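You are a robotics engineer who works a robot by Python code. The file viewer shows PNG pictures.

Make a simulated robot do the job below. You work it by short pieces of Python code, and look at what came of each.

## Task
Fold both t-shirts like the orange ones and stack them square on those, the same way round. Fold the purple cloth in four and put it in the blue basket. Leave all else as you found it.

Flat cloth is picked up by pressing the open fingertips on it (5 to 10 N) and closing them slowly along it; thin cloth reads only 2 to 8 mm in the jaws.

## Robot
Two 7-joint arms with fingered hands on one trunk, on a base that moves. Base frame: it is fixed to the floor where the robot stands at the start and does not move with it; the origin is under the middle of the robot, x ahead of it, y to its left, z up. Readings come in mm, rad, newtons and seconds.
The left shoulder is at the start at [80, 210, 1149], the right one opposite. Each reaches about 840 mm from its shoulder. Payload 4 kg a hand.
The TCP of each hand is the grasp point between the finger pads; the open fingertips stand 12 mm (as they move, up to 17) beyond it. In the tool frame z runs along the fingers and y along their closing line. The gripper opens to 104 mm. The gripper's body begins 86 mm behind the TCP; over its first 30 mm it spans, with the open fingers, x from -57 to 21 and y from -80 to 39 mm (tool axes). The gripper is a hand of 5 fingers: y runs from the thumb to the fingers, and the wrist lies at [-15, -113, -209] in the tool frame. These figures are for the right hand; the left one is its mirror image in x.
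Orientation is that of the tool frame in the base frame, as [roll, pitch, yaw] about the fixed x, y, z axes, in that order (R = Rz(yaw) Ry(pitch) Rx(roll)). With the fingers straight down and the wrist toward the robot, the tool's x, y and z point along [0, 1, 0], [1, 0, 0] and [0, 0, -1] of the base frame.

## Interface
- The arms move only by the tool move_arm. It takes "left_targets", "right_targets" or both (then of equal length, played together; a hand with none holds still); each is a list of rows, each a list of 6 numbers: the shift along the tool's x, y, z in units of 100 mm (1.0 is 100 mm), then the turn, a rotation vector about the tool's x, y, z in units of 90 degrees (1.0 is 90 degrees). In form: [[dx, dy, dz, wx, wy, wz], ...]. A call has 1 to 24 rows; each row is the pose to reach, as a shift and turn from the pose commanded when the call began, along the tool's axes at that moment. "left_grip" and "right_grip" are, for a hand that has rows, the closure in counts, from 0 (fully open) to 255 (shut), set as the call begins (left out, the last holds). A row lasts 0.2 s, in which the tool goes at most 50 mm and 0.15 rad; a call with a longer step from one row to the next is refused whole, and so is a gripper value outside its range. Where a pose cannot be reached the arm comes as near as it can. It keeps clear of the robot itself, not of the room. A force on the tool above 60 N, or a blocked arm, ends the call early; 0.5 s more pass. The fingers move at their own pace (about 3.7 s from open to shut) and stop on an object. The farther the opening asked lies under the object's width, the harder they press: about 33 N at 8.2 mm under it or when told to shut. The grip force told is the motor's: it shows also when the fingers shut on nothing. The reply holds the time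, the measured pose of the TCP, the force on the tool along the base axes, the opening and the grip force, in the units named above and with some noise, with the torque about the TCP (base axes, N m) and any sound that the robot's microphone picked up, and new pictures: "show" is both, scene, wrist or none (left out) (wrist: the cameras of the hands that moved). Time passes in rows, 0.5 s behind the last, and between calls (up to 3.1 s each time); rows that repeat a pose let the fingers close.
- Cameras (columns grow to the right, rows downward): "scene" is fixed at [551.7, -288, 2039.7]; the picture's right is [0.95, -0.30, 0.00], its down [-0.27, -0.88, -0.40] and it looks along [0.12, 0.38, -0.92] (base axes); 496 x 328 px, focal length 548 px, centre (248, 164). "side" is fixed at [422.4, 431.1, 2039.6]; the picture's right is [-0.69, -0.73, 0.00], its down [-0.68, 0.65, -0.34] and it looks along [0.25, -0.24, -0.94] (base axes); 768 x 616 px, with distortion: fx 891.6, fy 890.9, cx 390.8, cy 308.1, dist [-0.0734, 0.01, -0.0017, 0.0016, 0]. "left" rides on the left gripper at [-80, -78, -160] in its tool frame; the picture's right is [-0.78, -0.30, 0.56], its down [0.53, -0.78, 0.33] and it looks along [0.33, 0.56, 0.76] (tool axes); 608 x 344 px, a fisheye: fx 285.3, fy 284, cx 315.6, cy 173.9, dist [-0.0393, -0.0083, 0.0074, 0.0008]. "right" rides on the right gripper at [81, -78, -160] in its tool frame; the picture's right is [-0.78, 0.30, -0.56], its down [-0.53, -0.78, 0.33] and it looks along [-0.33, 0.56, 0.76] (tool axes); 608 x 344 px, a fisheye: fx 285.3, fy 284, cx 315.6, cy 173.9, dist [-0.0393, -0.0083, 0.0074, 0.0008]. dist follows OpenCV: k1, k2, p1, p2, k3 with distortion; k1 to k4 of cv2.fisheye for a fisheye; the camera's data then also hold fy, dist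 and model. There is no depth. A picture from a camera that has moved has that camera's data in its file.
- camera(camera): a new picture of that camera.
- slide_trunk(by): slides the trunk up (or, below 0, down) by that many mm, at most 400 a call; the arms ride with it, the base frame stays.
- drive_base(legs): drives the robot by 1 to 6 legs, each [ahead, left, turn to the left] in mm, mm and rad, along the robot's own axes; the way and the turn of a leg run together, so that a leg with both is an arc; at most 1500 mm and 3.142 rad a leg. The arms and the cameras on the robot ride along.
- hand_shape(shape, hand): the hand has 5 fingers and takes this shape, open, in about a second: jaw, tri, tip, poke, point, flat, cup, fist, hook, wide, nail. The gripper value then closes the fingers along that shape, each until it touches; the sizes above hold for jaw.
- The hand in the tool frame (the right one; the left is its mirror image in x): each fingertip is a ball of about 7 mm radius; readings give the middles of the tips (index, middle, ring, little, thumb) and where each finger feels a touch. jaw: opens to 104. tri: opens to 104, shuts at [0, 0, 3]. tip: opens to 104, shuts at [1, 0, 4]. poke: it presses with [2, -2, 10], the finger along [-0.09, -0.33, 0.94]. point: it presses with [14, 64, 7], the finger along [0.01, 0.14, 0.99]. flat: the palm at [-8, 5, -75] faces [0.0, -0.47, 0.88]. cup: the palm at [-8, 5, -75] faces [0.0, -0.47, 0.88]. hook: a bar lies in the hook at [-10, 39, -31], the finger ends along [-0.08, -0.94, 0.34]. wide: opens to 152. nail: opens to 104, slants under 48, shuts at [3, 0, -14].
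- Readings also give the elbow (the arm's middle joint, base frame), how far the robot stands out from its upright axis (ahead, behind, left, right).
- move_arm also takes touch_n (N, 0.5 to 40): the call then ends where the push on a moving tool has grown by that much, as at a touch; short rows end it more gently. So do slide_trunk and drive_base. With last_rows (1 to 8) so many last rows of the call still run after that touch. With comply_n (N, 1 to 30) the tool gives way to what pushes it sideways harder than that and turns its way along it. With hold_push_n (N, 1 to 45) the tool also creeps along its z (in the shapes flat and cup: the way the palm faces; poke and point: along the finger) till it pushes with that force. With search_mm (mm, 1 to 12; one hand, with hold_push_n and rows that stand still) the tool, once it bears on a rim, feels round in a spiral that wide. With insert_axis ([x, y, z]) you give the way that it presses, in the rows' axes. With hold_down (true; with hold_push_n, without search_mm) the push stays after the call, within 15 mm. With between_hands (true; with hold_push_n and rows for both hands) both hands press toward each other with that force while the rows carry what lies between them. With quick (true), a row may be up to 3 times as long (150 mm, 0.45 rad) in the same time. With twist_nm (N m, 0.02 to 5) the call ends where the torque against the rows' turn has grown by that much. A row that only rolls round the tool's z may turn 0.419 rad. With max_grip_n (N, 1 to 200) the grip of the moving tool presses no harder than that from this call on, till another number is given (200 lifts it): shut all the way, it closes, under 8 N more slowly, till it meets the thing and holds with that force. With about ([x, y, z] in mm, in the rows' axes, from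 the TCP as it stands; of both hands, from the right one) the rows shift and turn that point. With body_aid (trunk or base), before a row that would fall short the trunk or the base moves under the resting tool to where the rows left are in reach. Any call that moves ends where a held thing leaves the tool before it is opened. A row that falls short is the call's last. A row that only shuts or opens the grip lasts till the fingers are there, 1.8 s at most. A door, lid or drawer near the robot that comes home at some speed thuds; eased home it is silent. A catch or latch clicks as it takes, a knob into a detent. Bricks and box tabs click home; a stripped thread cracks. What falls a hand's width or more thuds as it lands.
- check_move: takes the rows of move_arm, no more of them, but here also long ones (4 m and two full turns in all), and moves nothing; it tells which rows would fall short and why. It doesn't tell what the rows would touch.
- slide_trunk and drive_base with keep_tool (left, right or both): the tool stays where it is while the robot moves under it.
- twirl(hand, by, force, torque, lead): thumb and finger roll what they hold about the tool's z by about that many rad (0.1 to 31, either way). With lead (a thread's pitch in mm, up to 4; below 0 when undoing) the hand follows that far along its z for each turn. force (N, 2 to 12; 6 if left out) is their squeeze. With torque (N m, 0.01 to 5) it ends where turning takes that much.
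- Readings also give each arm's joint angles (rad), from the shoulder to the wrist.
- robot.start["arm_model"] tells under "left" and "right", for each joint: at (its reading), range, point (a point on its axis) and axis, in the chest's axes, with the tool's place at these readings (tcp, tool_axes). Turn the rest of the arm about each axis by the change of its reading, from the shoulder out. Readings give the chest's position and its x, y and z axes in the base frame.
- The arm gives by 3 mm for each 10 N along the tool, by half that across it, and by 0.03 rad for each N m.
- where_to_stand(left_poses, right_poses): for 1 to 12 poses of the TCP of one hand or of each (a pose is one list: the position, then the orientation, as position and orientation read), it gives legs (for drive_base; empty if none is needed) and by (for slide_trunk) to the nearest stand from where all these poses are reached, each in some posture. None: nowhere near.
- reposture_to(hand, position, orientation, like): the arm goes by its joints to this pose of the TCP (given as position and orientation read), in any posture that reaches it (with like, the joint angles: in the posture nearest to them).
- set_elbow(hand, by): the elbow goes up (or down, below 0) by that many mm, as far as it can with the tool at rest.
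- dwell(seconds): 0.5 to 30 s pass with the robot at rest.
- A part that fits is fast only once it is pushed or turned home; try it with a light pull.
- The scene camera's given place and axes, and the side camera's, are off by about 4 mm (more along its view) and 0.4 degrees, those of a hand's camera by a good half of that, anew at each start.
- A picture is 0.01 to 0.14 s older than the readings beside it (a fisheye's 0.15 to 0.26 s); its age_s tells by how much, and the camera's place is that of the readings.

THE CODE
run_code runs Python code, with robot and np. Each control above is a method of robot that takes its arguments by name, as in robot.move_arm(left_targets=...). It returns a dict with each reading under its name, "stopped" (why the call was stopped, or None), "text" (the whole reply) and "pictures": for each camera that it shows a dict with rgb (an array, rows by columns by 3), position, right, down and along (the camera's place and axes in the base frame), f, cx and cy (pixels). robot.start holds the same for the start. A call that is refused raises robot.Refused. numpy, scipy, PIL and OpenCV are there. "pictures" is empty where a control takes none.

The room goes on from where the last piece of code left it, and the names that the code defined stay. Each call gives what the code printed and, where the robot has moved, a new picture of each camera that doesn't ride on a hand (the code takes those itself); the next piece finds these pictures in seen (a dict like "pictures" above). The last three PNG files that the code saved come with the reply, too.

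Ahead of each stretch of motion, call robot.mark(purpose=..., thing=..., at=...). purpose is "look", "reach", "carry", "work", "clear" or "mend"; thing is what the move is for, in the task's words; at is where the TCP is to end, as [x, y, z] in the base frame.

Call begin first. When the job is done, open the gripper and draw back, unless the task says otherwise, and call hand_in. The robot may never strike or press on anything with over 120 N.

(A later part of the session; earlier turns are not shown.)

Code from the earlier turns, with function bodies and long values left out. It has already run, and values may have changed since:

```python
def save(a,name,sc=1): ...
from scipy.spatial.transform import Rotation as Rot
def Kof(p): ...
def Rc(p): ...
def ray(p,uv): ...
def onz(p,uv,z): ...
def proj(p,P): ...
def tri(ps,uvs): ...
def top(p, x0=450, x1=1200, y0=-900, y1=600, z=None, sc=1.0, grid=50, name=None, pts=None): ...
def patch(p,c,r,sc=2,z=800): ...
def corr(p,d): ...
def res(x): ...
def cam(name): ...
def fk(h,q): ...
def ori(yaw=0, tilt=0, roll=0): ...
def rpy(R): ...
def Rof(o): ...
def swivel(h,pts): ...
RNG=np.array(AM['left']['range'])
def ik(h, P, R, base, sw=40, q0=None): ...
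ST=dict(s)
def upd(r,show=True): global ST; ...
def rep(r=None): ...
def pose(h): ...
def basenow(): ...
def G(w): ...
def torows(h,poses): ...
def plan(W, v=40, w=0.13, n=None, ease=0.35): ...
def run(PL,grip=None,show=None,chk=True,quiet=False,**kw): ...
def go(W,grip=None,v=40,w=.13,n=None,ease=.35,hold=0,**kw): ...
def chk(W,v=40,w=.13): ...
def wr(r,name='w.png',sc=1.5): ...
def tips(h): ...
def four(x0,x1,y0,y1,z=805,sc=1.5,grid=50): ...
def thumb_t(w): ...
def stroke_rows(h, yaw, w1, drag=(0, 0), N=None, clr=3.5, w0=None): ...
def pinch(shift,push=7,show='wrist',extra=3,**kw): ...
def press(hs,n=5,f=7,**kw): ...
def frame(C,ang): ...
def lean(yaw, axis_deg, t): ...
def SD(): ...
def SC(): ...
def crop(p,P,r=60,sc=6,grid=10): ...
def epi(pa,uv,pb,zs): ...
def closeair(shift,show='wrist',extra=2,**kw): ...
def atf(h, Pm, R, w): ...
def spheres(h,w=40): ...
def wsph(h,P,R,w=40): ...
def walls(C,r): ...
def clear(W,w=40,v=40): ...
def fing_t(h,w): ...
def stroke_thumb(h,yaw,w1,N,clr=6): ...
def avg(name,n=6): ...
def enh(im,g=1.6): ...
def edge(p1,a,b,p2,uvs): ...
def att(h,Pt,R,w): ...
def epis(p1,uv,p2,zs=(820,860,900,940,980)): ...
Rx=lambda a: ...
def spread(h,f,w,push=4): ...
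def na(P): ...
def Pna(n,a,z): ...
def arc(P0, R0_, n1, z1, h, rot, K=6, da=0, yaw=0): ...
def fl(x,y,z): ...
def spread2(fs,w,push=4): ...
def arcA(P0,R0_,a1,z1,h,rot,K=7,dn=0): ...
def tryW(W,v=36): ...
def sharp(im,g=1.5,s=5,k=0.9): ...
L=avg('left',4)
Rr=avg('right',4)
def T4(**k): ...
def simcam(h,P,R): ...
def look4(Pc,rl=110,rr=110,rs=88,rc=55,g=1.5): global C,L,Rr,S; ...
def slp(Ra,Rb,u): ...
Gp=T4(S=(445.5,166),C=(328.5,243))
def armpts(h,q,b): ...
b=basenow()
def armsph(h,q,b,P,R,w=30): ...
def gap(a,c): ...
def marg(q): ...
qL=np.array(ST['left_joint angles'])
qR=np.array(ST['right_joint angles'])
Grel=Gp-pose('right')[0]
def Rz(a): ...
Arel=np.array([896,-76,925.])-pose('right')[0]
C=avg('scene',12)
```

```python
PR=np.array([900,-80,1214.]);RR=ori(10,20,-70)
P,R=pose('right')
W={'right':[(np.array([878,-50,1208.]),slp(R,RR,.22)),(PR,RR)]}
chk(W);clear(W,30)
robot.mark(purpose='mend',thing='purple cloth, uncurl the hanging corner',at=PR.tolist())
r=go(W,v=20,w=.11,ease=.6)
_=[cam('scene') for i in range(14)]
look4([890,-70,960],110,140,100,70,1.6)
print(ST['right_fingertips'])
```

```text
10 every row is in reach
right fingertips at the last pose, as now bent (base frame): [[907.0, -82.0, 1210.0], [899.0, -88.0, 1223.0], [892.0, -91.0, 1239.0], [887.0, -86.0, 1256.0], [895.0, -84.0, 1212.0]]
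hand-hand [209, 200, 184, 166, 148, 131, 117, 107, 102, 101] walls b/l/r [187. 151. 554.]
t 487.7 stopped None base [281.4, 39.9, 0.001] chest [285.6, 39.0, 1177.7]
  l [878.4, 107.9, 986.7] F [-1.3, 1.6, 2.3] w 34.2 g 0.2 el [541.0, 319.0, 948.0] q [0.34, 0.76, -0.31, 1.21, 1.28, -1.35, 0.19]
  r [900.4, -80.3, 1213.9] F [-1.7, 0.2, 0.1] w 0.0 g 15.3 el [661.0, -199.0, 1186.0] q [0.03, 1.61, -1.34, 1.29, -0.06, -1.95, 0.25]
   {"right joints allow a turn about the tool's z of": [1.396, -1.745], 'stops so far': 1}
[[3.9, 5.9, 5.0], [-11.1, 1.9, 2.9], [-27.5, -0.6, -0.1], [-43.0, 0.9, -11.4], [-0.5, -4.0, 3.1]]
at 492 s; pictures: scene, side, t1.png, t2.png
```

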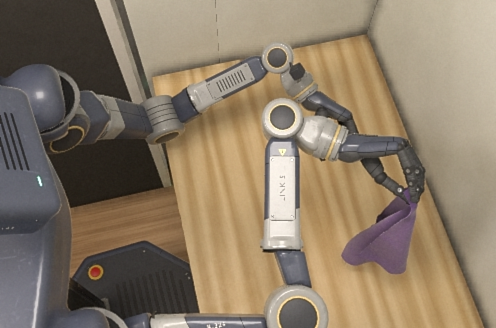

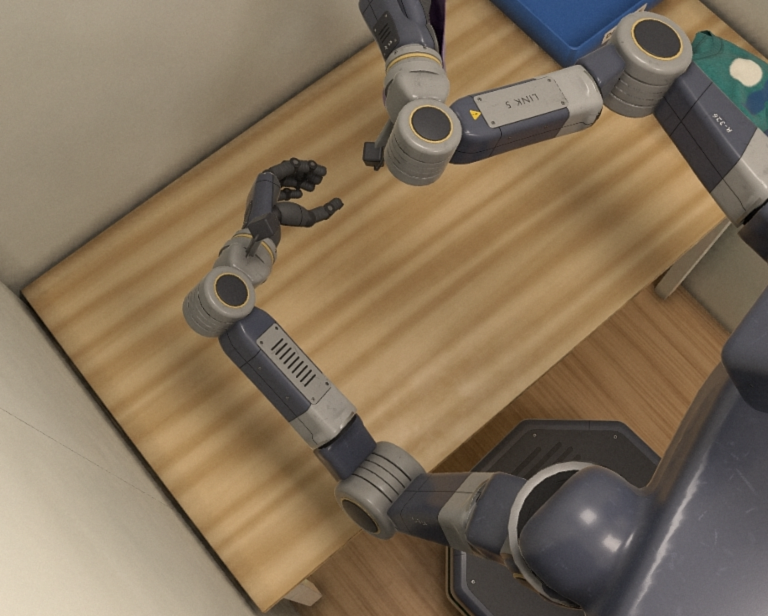

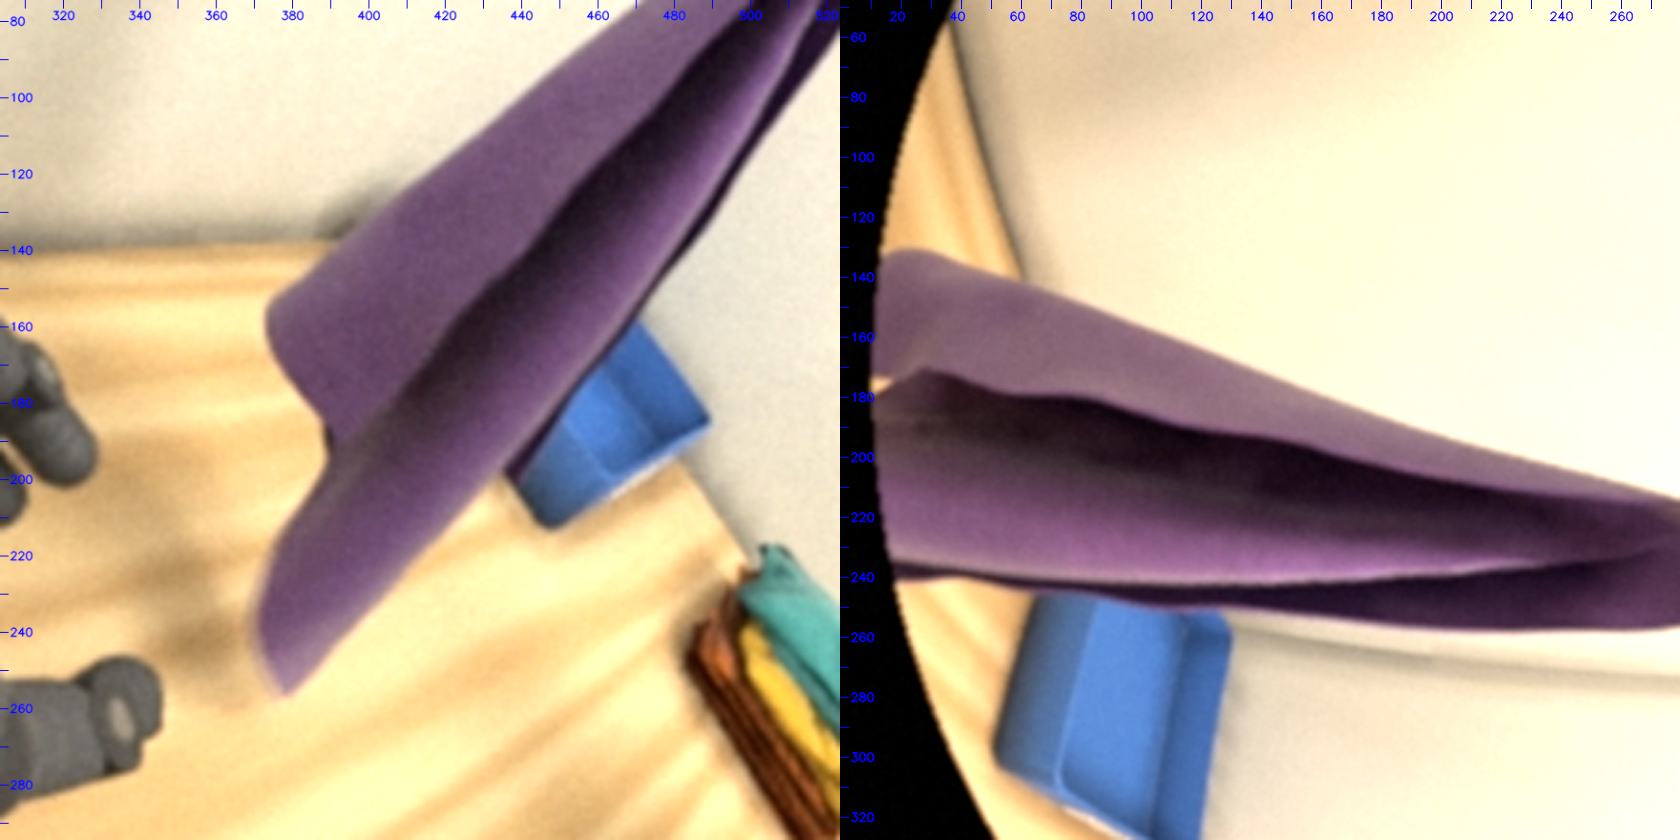

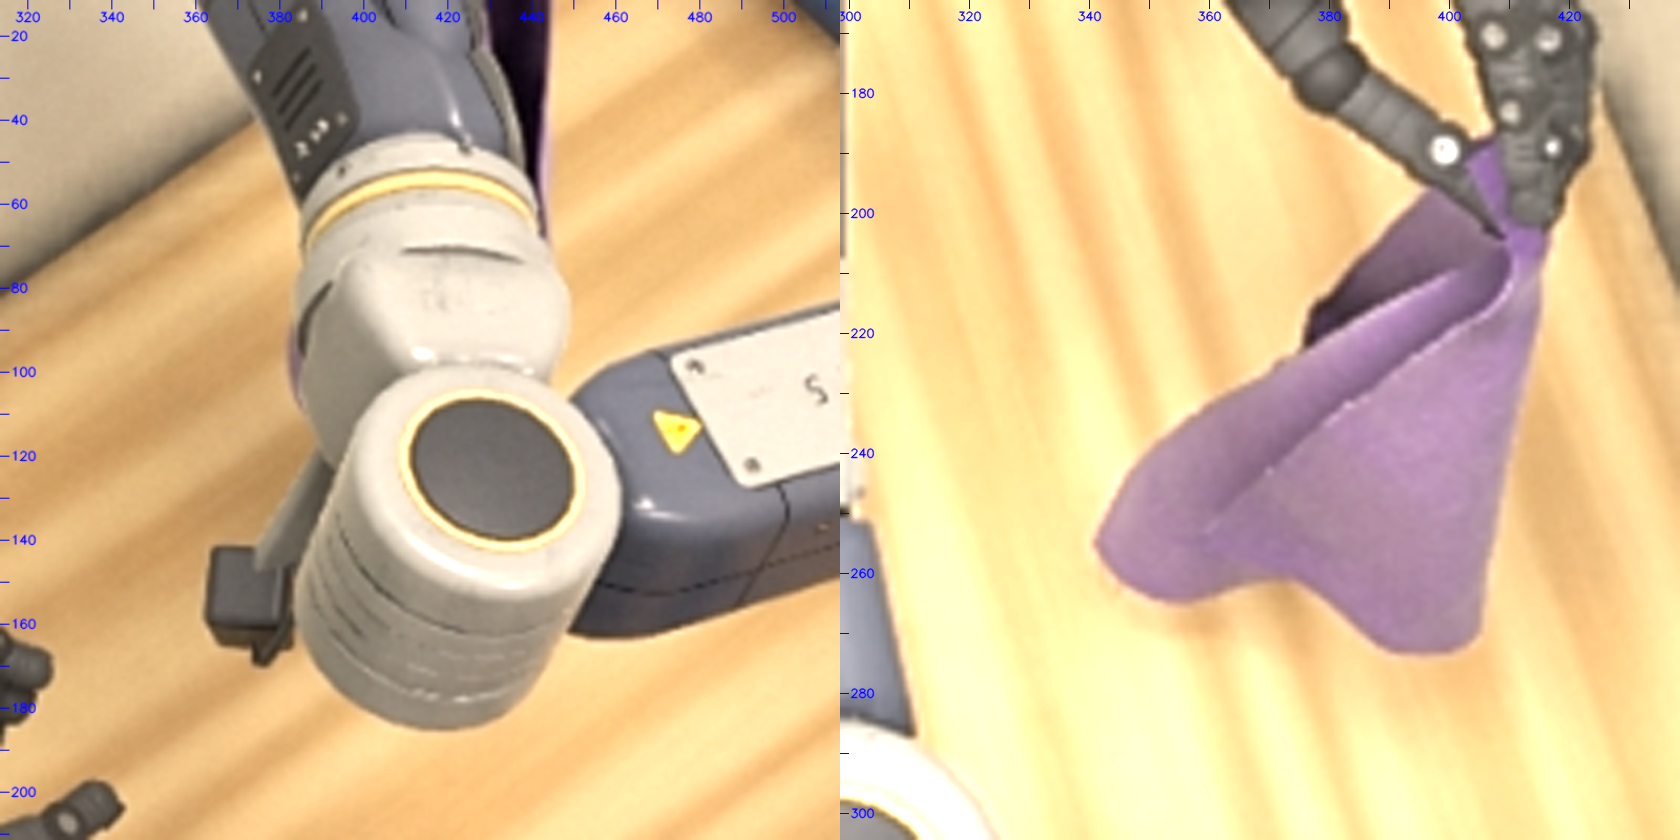

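```python
look4([895,-55,970],60,70,60,35,1.9)
Gp=T4(L=(392,192),R=(29,171))
print(proj(C,Gp))
T4(L=(374,157),R=(22,131))
T4(L=(378,257),C=(341,255))
print('edge',edge(Rr,(29,171),(190,205),L,[(400,182),(420,162),(440,140),(460,118),(480,97)]).round(0))
save(np.hstack([enh(L['rgb'],1.4),enh(Rr['rgb'],1.4)]),'t3.png',1.5)
```

```text
{'L': (392, 192), 'R': (29, 171)} [ 926. -108.  913.] [15.9 15.9] dist to grip 233.0
[[387.616 253.263]]
{'L': (374, 157), 'R': (22, 131)} [947. -58. 945.] [3.8 3.8] dist to grip 184.0
{'L': (378, 257), 'C': (341, 255)} [849. -69. 842.] [0.4 0.4] dist to grip 231.0
edge [[ 902.  -56.  956.]
 [ 902.  -58.  992.]
 [ 903.  -63. 1027.]
 [ 903.  -67. 1061.]
 [ 901.  -66. 1094.]]
at 492 s; pictures: t1.png, t2.png, t3.png
```

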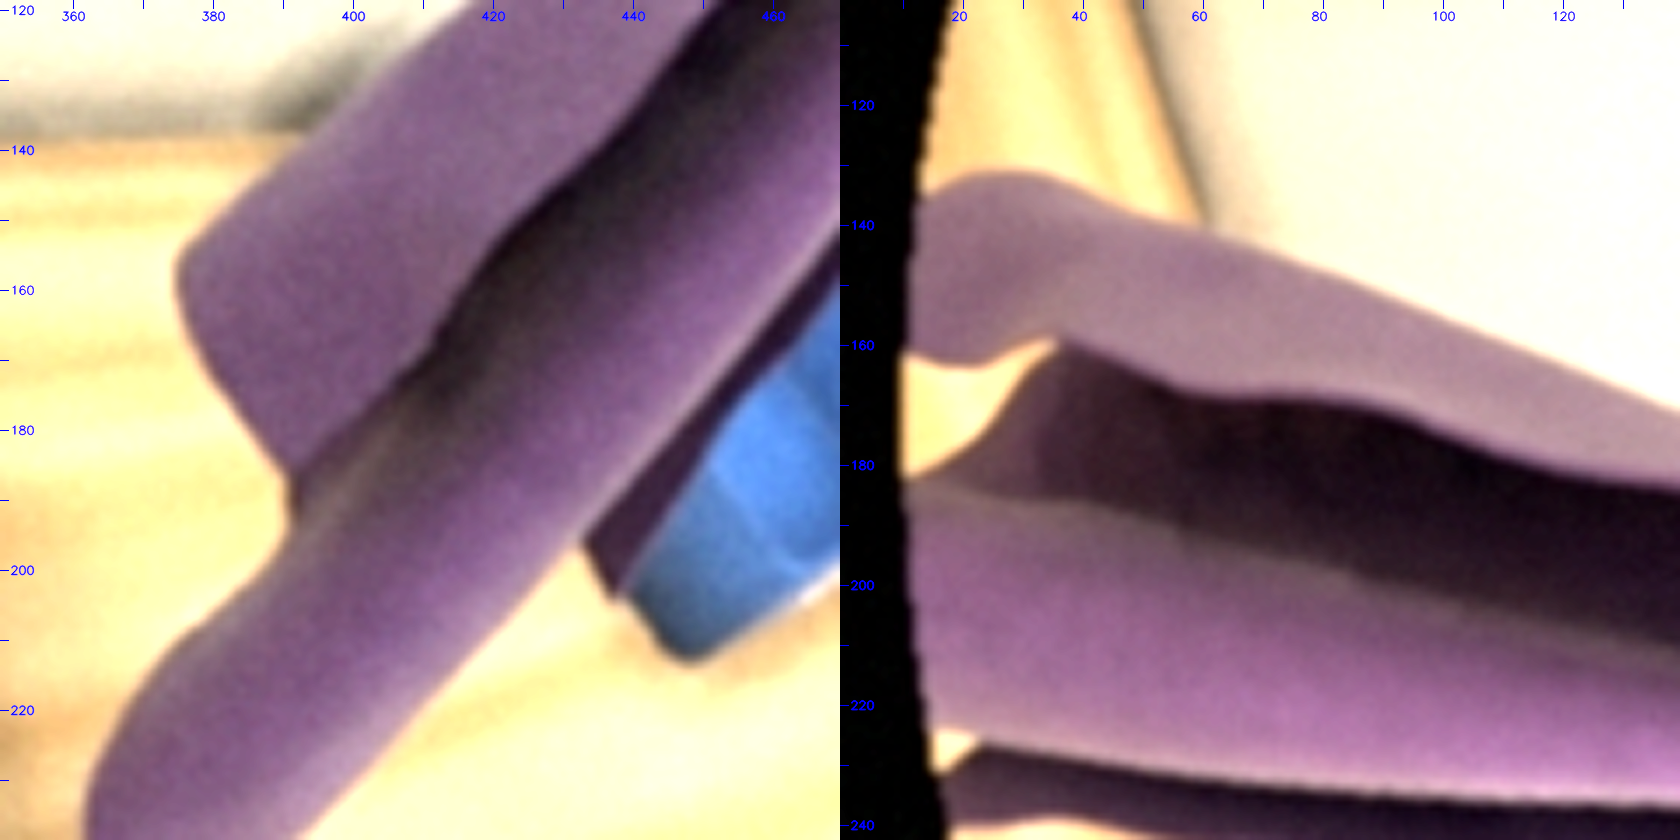

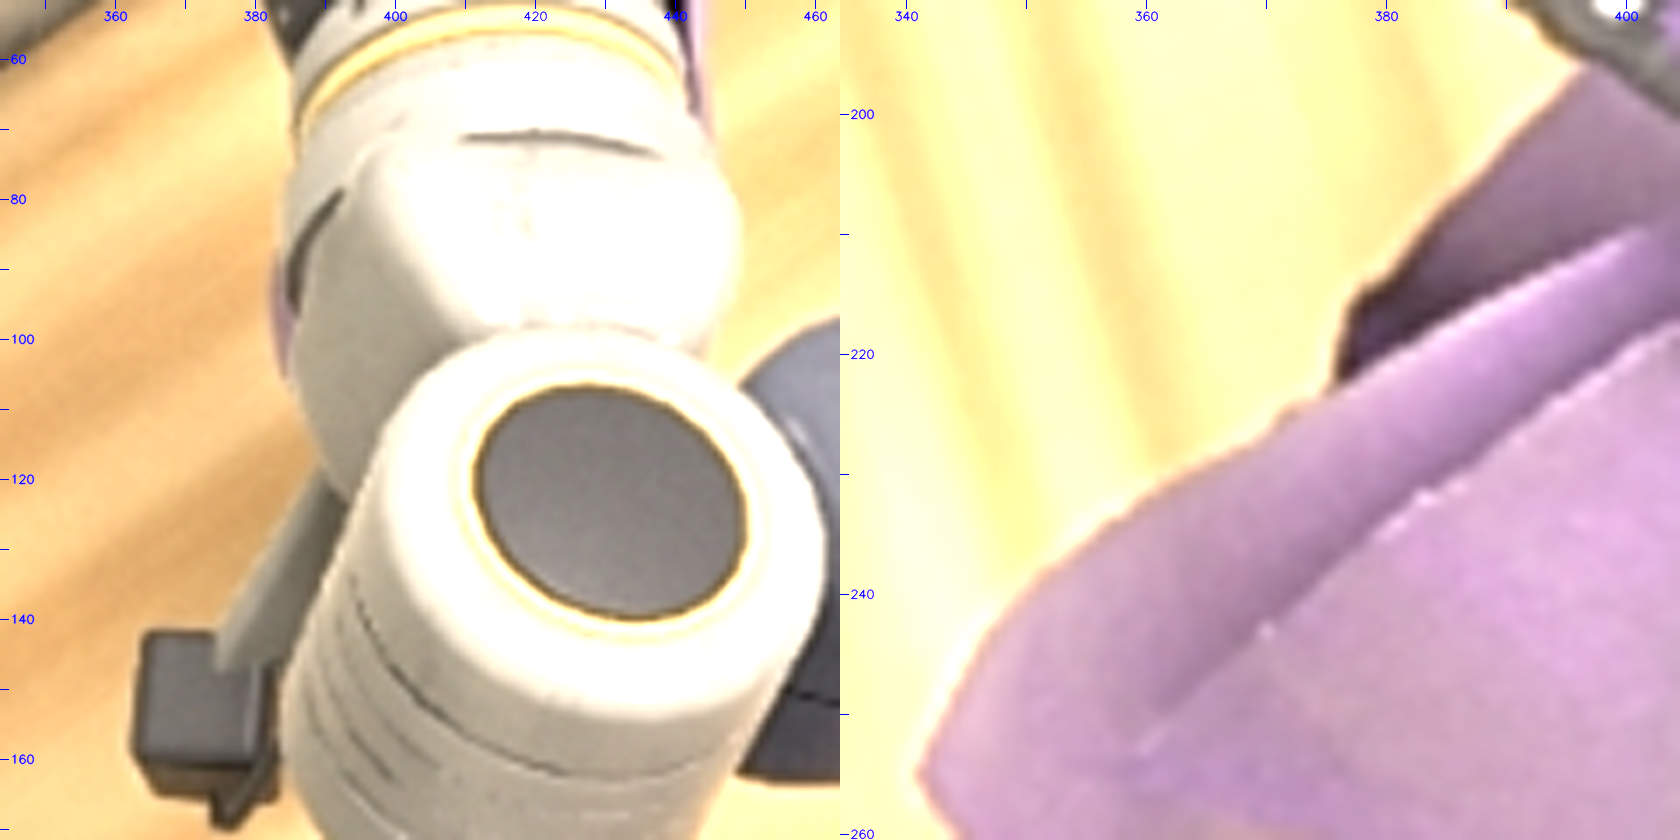

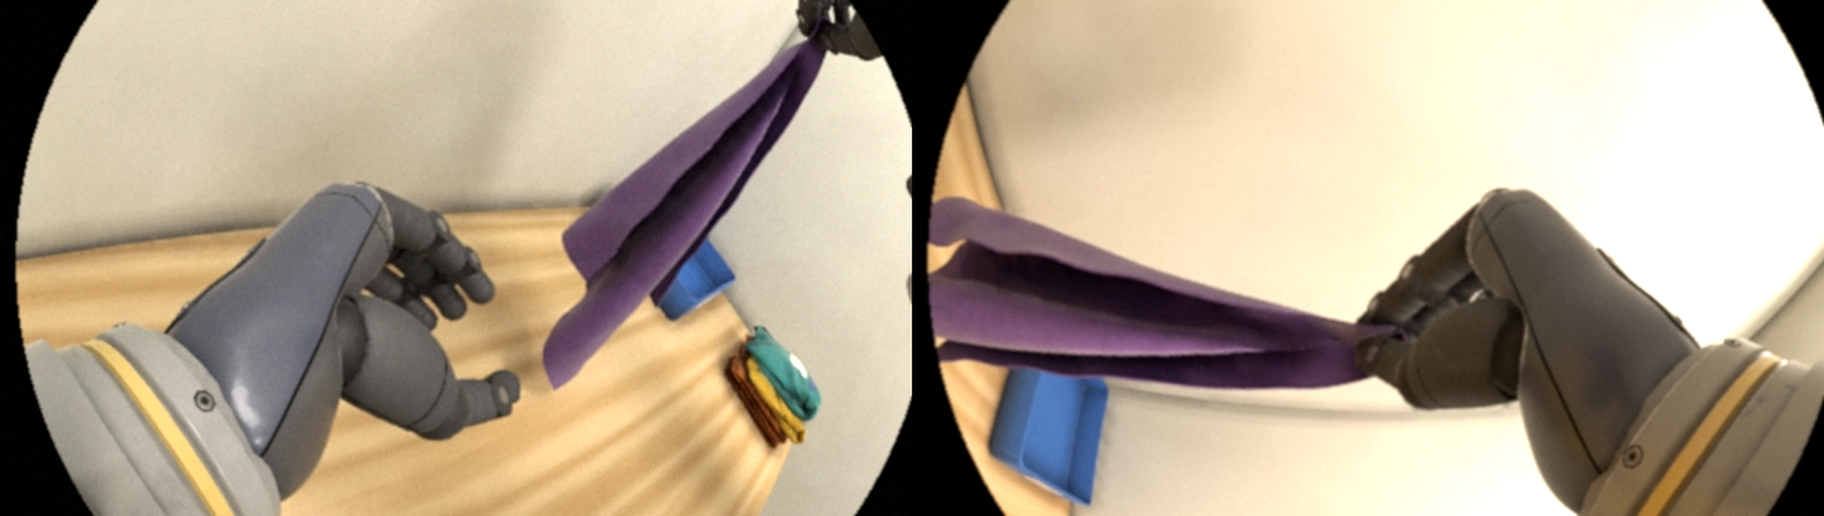

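```python
_=[cam('scene') for i in range(10)]
L=avg('left',4);Rr=avg('right',4);C=avg('scene',8)
a=enh(crop(L,[895,-55,970],r=60,sc=7),2.2);b_=enh(crop(Rr,[895,-55,1000],r=70,sc=6),2.2)
save(np.hstack([a,b_]),'t1.png');save(enh(crop(C,[895,-55,970],r=42,sc=10),1.7),'t2.png')
```

```text
at 492 s; pictures: t1.png, t2.png
```

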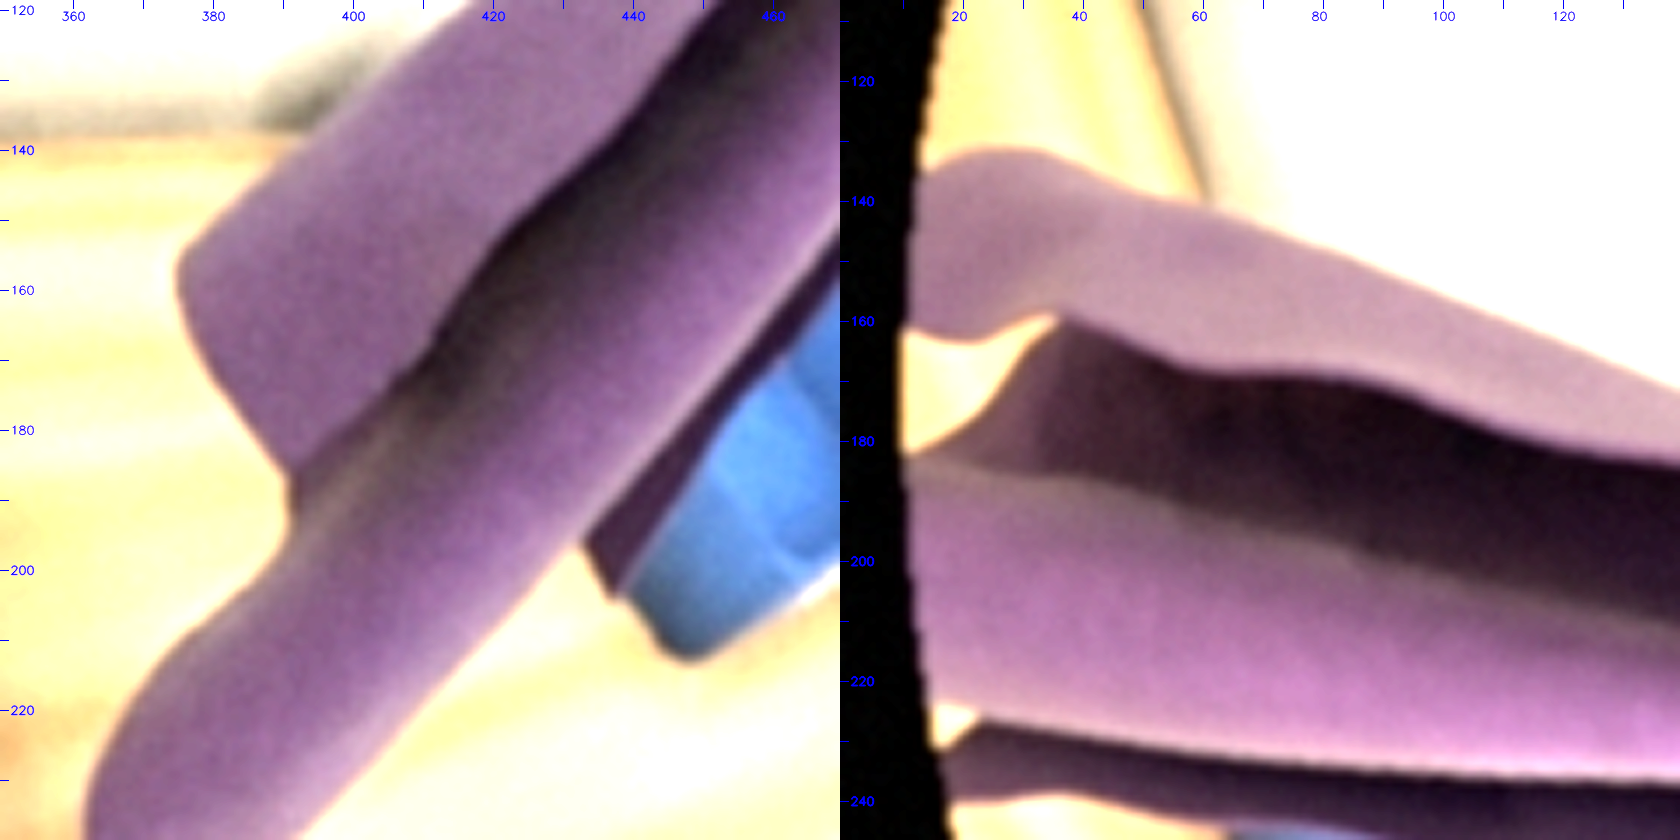

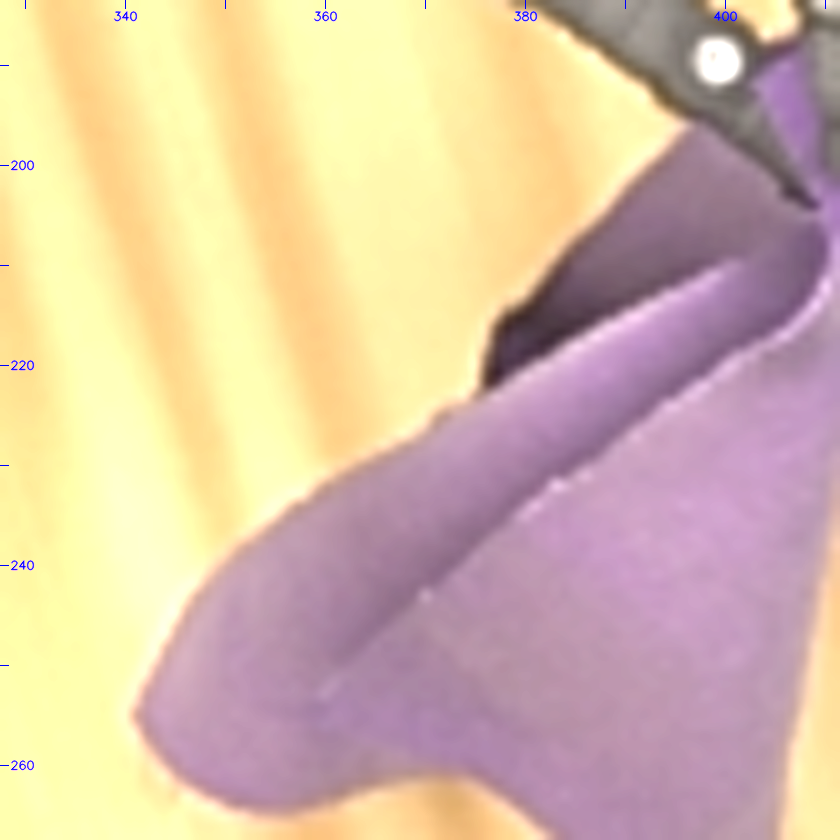

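```python
def along(p,uv,ts,others):
    d=ray(p,uv)[0];o=np.array(p['position'])
    for t in ts:
        X=o+d*t;print(t,X.round(0),[proj(q,X)[0].round(0).tolist() for q in others],round(float(np.linalg.norm(X-pose('right')[0]))))
along(L,(391,187),range(320,400,12),[Rr,C])
print();along(L,(411,167),range(300,360,12),[Rr,C])
print();along(L,(375,157),range(330,420,15),[Rr,C])
print();along(L,(438,203),range(340,440,15),[Rr,C])
```

```text
320 [899. -31. 958.] [[-8.0, 146.0], [367.0, 217.0]] 261
332 [902. -41. 951.] [[-4.0, 152.0], [369.0, 222.0]] 266
344 [905. -50. 945.] [[-2.0, 157.0], [371.0, 227.0]] 271
356 [907. -60. 938.] [[1.0, 162.0], [373.0, 231.0]] 277
368 [910. -70. 931.] [[4.0, 166.0], [376.0, 236.0]] 283
380 [913. -79. 925.] [[6.0, 170.0], [378.0, 241.0]] 289
392 [915. -89. 918.] [[8.0, 174.0], [380.0, 246.0]] 296

300 [898. -30. 994.] [[15.0, 149.0], [369.0, 211.0]] 225
312 [901. -40. 989.] [[18.0, 156.0], [372.0, 216.0]] 229
324 [904. -50. 983.] [[22.0, 162.0], [375.0, 221.0]] 233
336 [906. -60. 978.] [[25.0, 167.0], [377.0, 226.0]] 237
348 [909. -71. 972.] [[28.0, 172.0], [380.0, 231.0]] 242

330 [939. -34. 964.] [[22.0, 114.0], [385.0, 212.0]] 257
345 [944. -45. 956.] [[25.0, 121.0], [389.0, 218.0]] 264
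360 [949. -57. 948.] [[28.0, 126.0], [392.0, 223.0]] 271
375 [954. -69. 941.] [[30.0, 132.0], [396.0, 229.0]] 279
390 [959. -81. 933.] [[32.0, 137.0], [399.0, 234.0]] 287
405 [964. -93. 925.] [[34.0, 141.0], [403.0, 240.0]] 296

340 [854. -71. 971.] [[1.0, 229.0], [355.0, 239.0]] 247
355 [855. -84. 964.] [[6.0, 234.0], [357.0, 246.0]] 254
370 [857. -97. 957.] [[10.0, 239.0], [359.0, 253.0]] 261
385 [ 858. -110.  950.] [[14.0, 244.0], [361.0, 260.0]] 269
400 [ 859. -123.  942.] [[18.0, 247.0], [364.0, 266.0]] 278
415 [ 860. -136.  935.] [[21.0, 251.0], [366.0, 273.0]] 287
430 [ 861. -150.  928.] [[24.0, 254.0], [368.0, 280.0]] 297
at 492 s; pictures: none, as the robot has not moved
```

```python
b=basenow();qL=np.array(ST['left_joint angles']);qR=np.array(ST['right_joint angles'])
AR=armsph('right',qR,b,*pose('right'),w=5)
for hd,ro in ((42,-62),(42,-72),(50,-70),(35,-70)):
    Rg=ori(hd,0,ro);Pg=np.array([923,-50,964.]);pre=Pg+np.array([-42,28,6])
    for P in (pre,Pg):
        q2,e2,el2,_=ik('left',P,Rg,b,20,qL)
        print(hd,ro,q2.round(2),round(e2,1),round(marg(q2),2),el2.round(0),round(gap(AR,armsph('left',q2,b,P,Rg))))
    W={'left':[(pre,Rg),(Pg,Rg)]};chk(W);clear(W,30)
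    p=simcam('left',pre,Rg);print(proj(p,[[904,-48,946]]).round(0),p['position'].round(0),Rr['position'])
```

```text
42 -62 [-0.09  0.54 -0.68  1.59 -0.41 -1.08  2.01] 0.0 0.93 [500. 249. 913.] 56
42 -62 [-0.22  0.65 -0.56  1.36 -0.42 -0.99  2.05] 0.0 0.95 [526. 222. 930.] 76
10 every row is in reach
left fingertips at the last pose, as now bent (base frame): [[944.0, -38.0, 968.0], [939.0, -32.0, 953.0], [932.0, -24.0, 941.0], [921.0, -10.0, 933.0], [905.0, -68.0, 963.0]]
hand-hand [86, 68, 47, 26, 11, 12, 30, 54, 66, 75] walls b/l/r [172. 167. 567.]
[[343. 237.]] [ 754.    1. 1117.] [ 804.8   84.1 1167.4]
42 -72 [ 0.    0.46 -0.78  1.59 -0.55 -0.88  2.24] 0.0 0.77 [480. 263. 903.] 69
42 -72 [-0.17  0.58 -0.62  1.36 -0.58 -0.81  2.29] 0.0 0.72 [509. 234. 918.] 74
10 every row is in reach
left fingertips at the last pose, as now bent (base frame): [[944.0, -38.0, 969.0], [940.0, -34.0, 953.0], [934.0, -27.0, 939.0], [925.0, -14.0, 928.0], [905.0, -69.0, 963.0]]
hand-hand [89, 74, 57, 41, 30, 30, 43, 63, 70, 74] walls b/l/r [172. 166. 567.]
[[335. 241.]] [ 738.   19. 1097.] [ 804.8   84.1 1167.4]
50 -70 [-0.21  0.48 -0.61  1.54 -0.7  -1.05  2.3 ] 0.0 0.7 [482. 235. 904.] 65
50 -70 [-0.29  0.62 -0.58  1.31 -0.69 -1.    2.39] 0.0 0.61 [517. 214. 925.] 83
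11 every row is in reach
left fingertips at the last pose, as now bent (base frame): [[942.0, -35.0, 969.0], [938.0, -31.0, 953.0], [931.0, -25.0, 939.0], [919.0, -13.0, 929.0], [908.0, -71.0, 963.0]]
hand-hand [90, 77, 62, 45, 32, 27, 35, 53, 75, 84, 90] walls b/l/r [174. 164. 567.]
[[338. 246.]] [ 737.   -4. 1101.] [ 804.8   84.1 1167.4]
35 -70 [ 0.08  0.46 -0.77  1.61 -0.33 -0.79  2.01] 0.0 0.96 [479. 273. 904.] 54
35 -70 [-0.1   0.58 -0.62  1.38 -0.35 -0.72  2.05] 0.0 0.96 [510. 245. 918.] 60
9 every row is in reach
left fingertips at the last pose, as now bent (base frame): [[945.0, -41.0, 969.0], [942.0, -36.0, 953.0], [937.0, -28.0, 939.0], [929.0, -14.0, 929.0], [903.0, -66.0, 963.0]]
hand-hand [86, 68, 48, 31, 23, 30, 48, 55, 60] walls b/l/r [171. 169. 567.]
[[334. 236.]] [ 746.   33. 1101.] [ 804.8   84.1 1167.4]
at 492 s; pictures: scene, side
```

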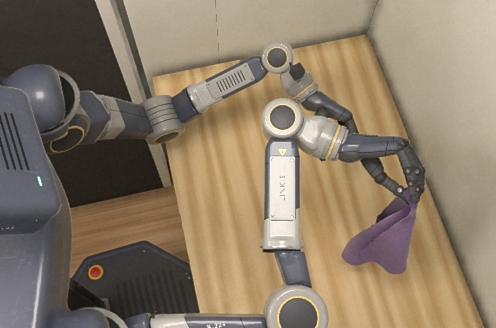

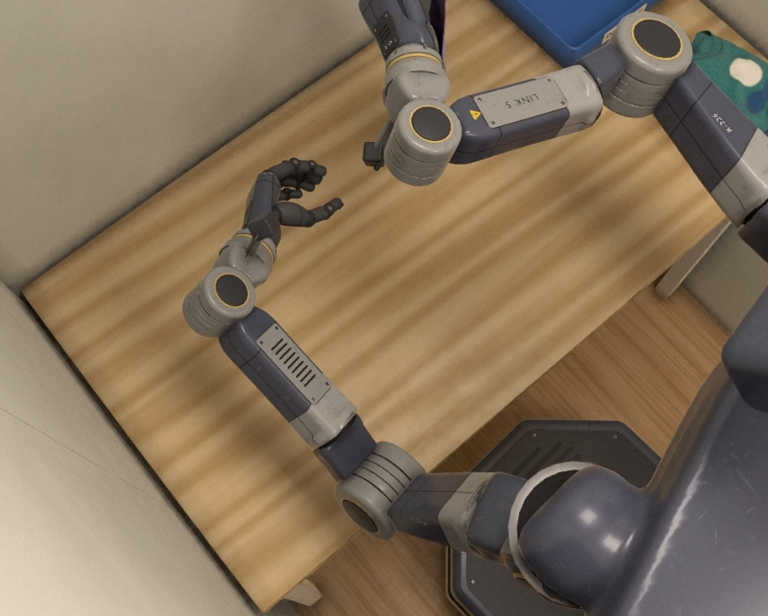

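```python
Rg=ori(44,0,-70);Pg=np.array([923,-50,964.]);pre=Pg+np.array([-44,28,0])
W={'left':[(np.array([850,45,958.]),ori(20,0,-69)),(pre,Rg)]}
chk(W);clear(W,30,25)
robot.mark(purpose='reach',thing='purple cloth, true corner',at=Pg.tolist())
r=go(W,grip={'left':30},v=25,ease=.6)
look4([900,-50,965],60,80,60,40,1.8)
print(tips('left').round(0))
```

```text
9 every row is in reach
left fingertips at the last pose, as now bent (base frame): [[899.0, -9.0, 969.0], [895.0, -5.0, 953.0], [889.0, 2.0, 939.0], [879.0, 15.0, 929.0], [862.0, -41.0, 963.0]]
hand-hand [93, 85, 78, 71, 66, 62, 61, 66, 74] walls b/l/r [186. 164. 567.]
t 495.2 stopped None base [281.4, 39.9, 0.001] chest [285.0, 38.3, 1177.7]
  l [877.6, -21.1, 964.4] F [-1.2, 0.9, 1.4] w 29.5 g 0.0 el [448.0, 222.0, 891.0] q [-0.37, 0.37, -0.31, 1.61, -0.63, -0.87, 2.06]
  r [899.8, -80.5, 1214.0] F [-1.7, 0.4, 1.3] w 0.0 g 16.3 el [661.0, -199.0, 1186.0] q [0.03, 1.61, -1.34, 1.29, -0.06, -1.95, 0.25]
   {"left joints allow a turn about the tool's z of": [0.698, -3.665], 'stops so far': 1}
[[897. -10. 968.]
 [893.  -6. 953.]
 [888.   2. 939.]
 [878.  15. 929.]
 [863. -38. 963.]]
at 495 s; pictures: scene, side, t1.png, t2.png
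```

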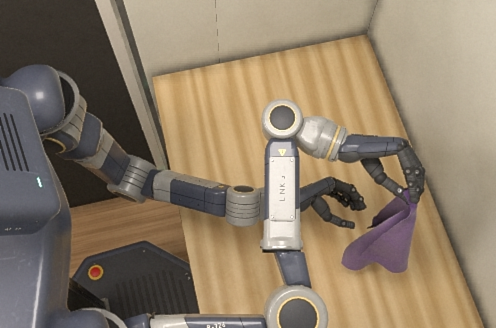

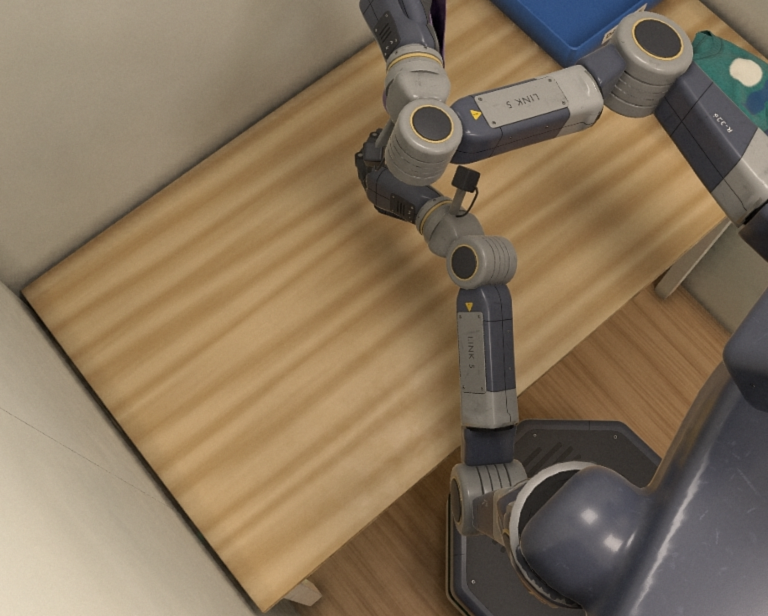

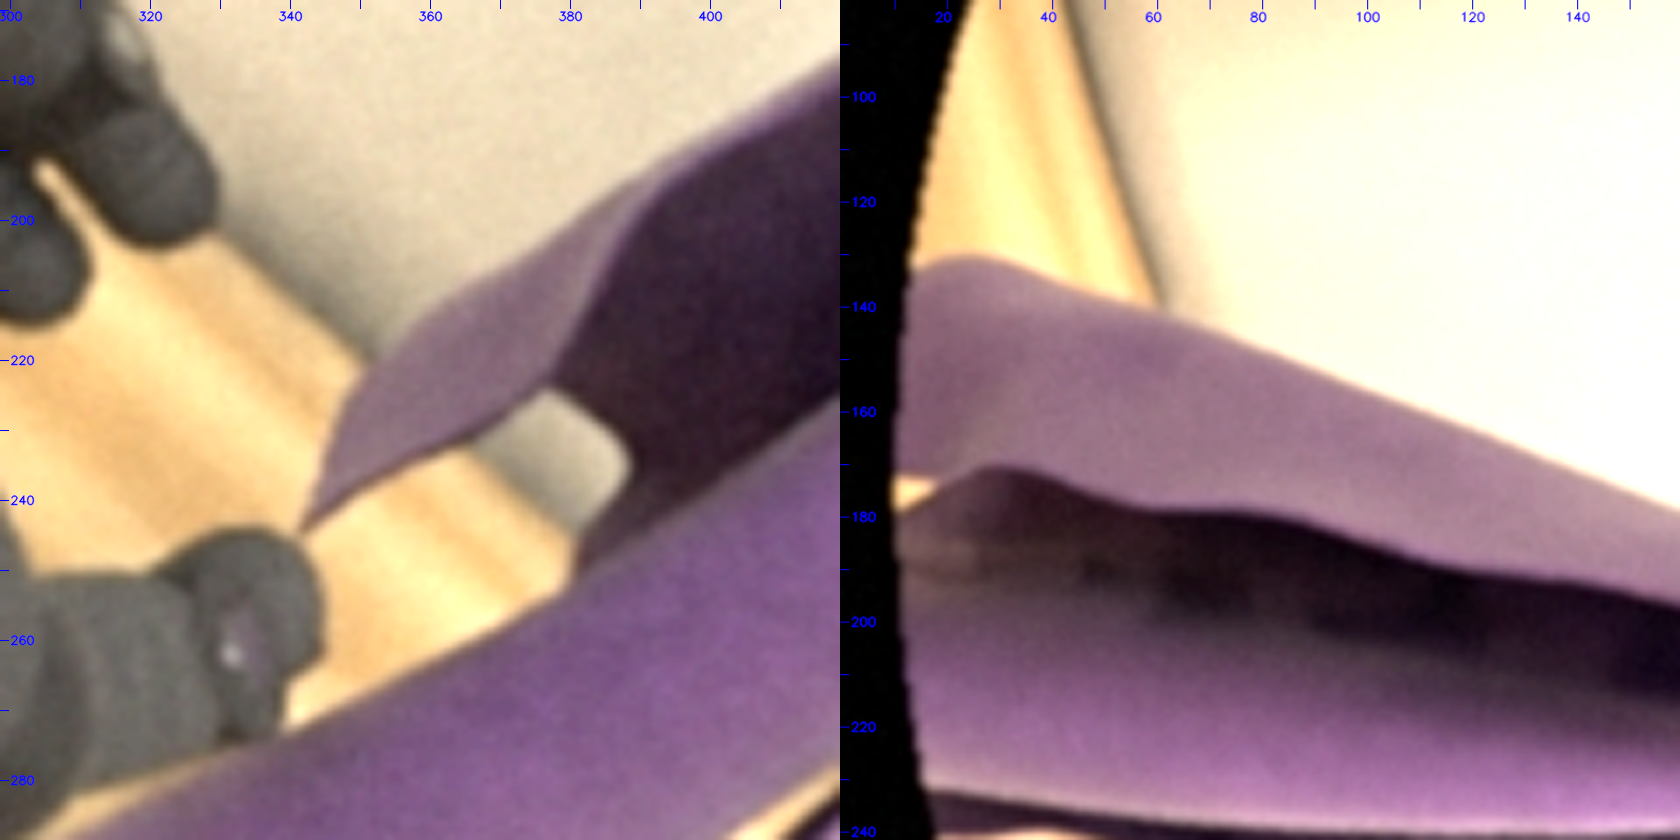

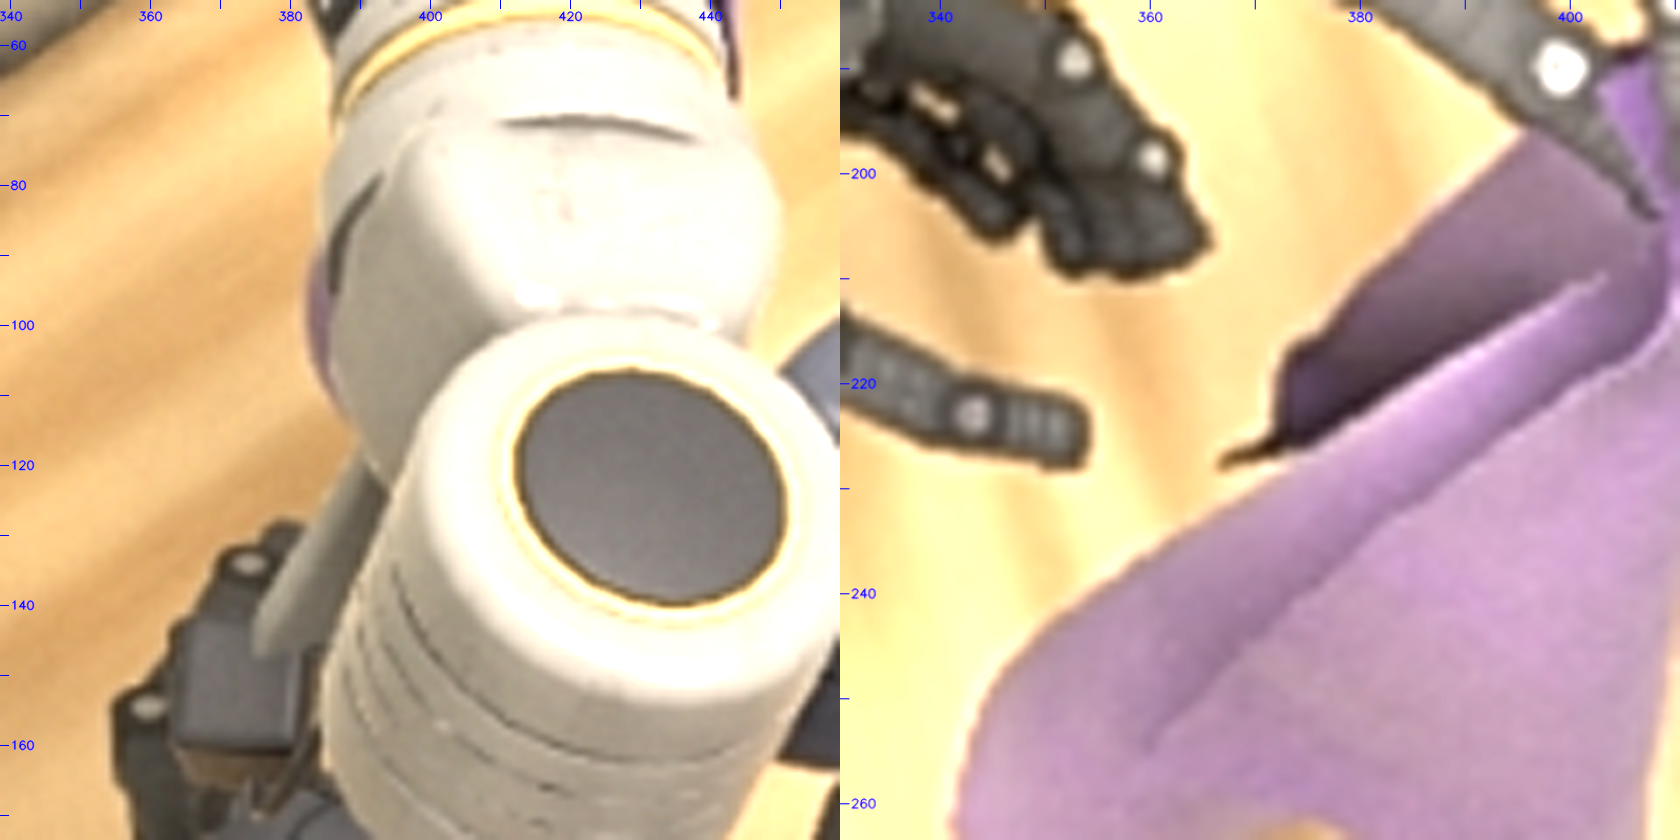

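```python
Gp=T4(L=(341,245),C=(366.5,227.5))
T4(L=(378,221),C=(372,225.5));T4(L=(390,198),C=(373,217),R=(29,170))
print(edge(L,(341,245),(366,231),Rr,[(10,172),(20,173)]).round(0))
T4(L=(356,216),R=(23,130))
print('ridge',edge(L,(340,272),(420,224),C,[(345,246),(352,239),(360,234)]).round(0))
L0=L;C0_=C
look4([900,-50,965],60,80,60,40,1.8)
```

```text
{'L': (341, 245), 'C': (366.5, 227.5)} [895. -49. 945.] [0.1 0.1] dist to grip 38.0
{'L': (378, 221), 'C': (372, 225.5)} [897. -55. 983.] [2.1 2.1] dist to grip 43.0
{'L': (390, 198), 'C': (373, 217), 'R': (29, 170)} [ 895.  -46. 1005.] [0.8 1.2 1.7] dist to grip 51.0
[[893. -52. 973.]
 [896. -55. 983.]]
{'L': (356, 216), 'R': (23, 130)} [943. -56. 943.] [2.7 2.7] dist to grip 78.0
ridge [[870. -48. 819.]
 [870. -53. 896.]
 [875. -60. 951.]]
at 495 s; pictures: t1.png, t2.png
```

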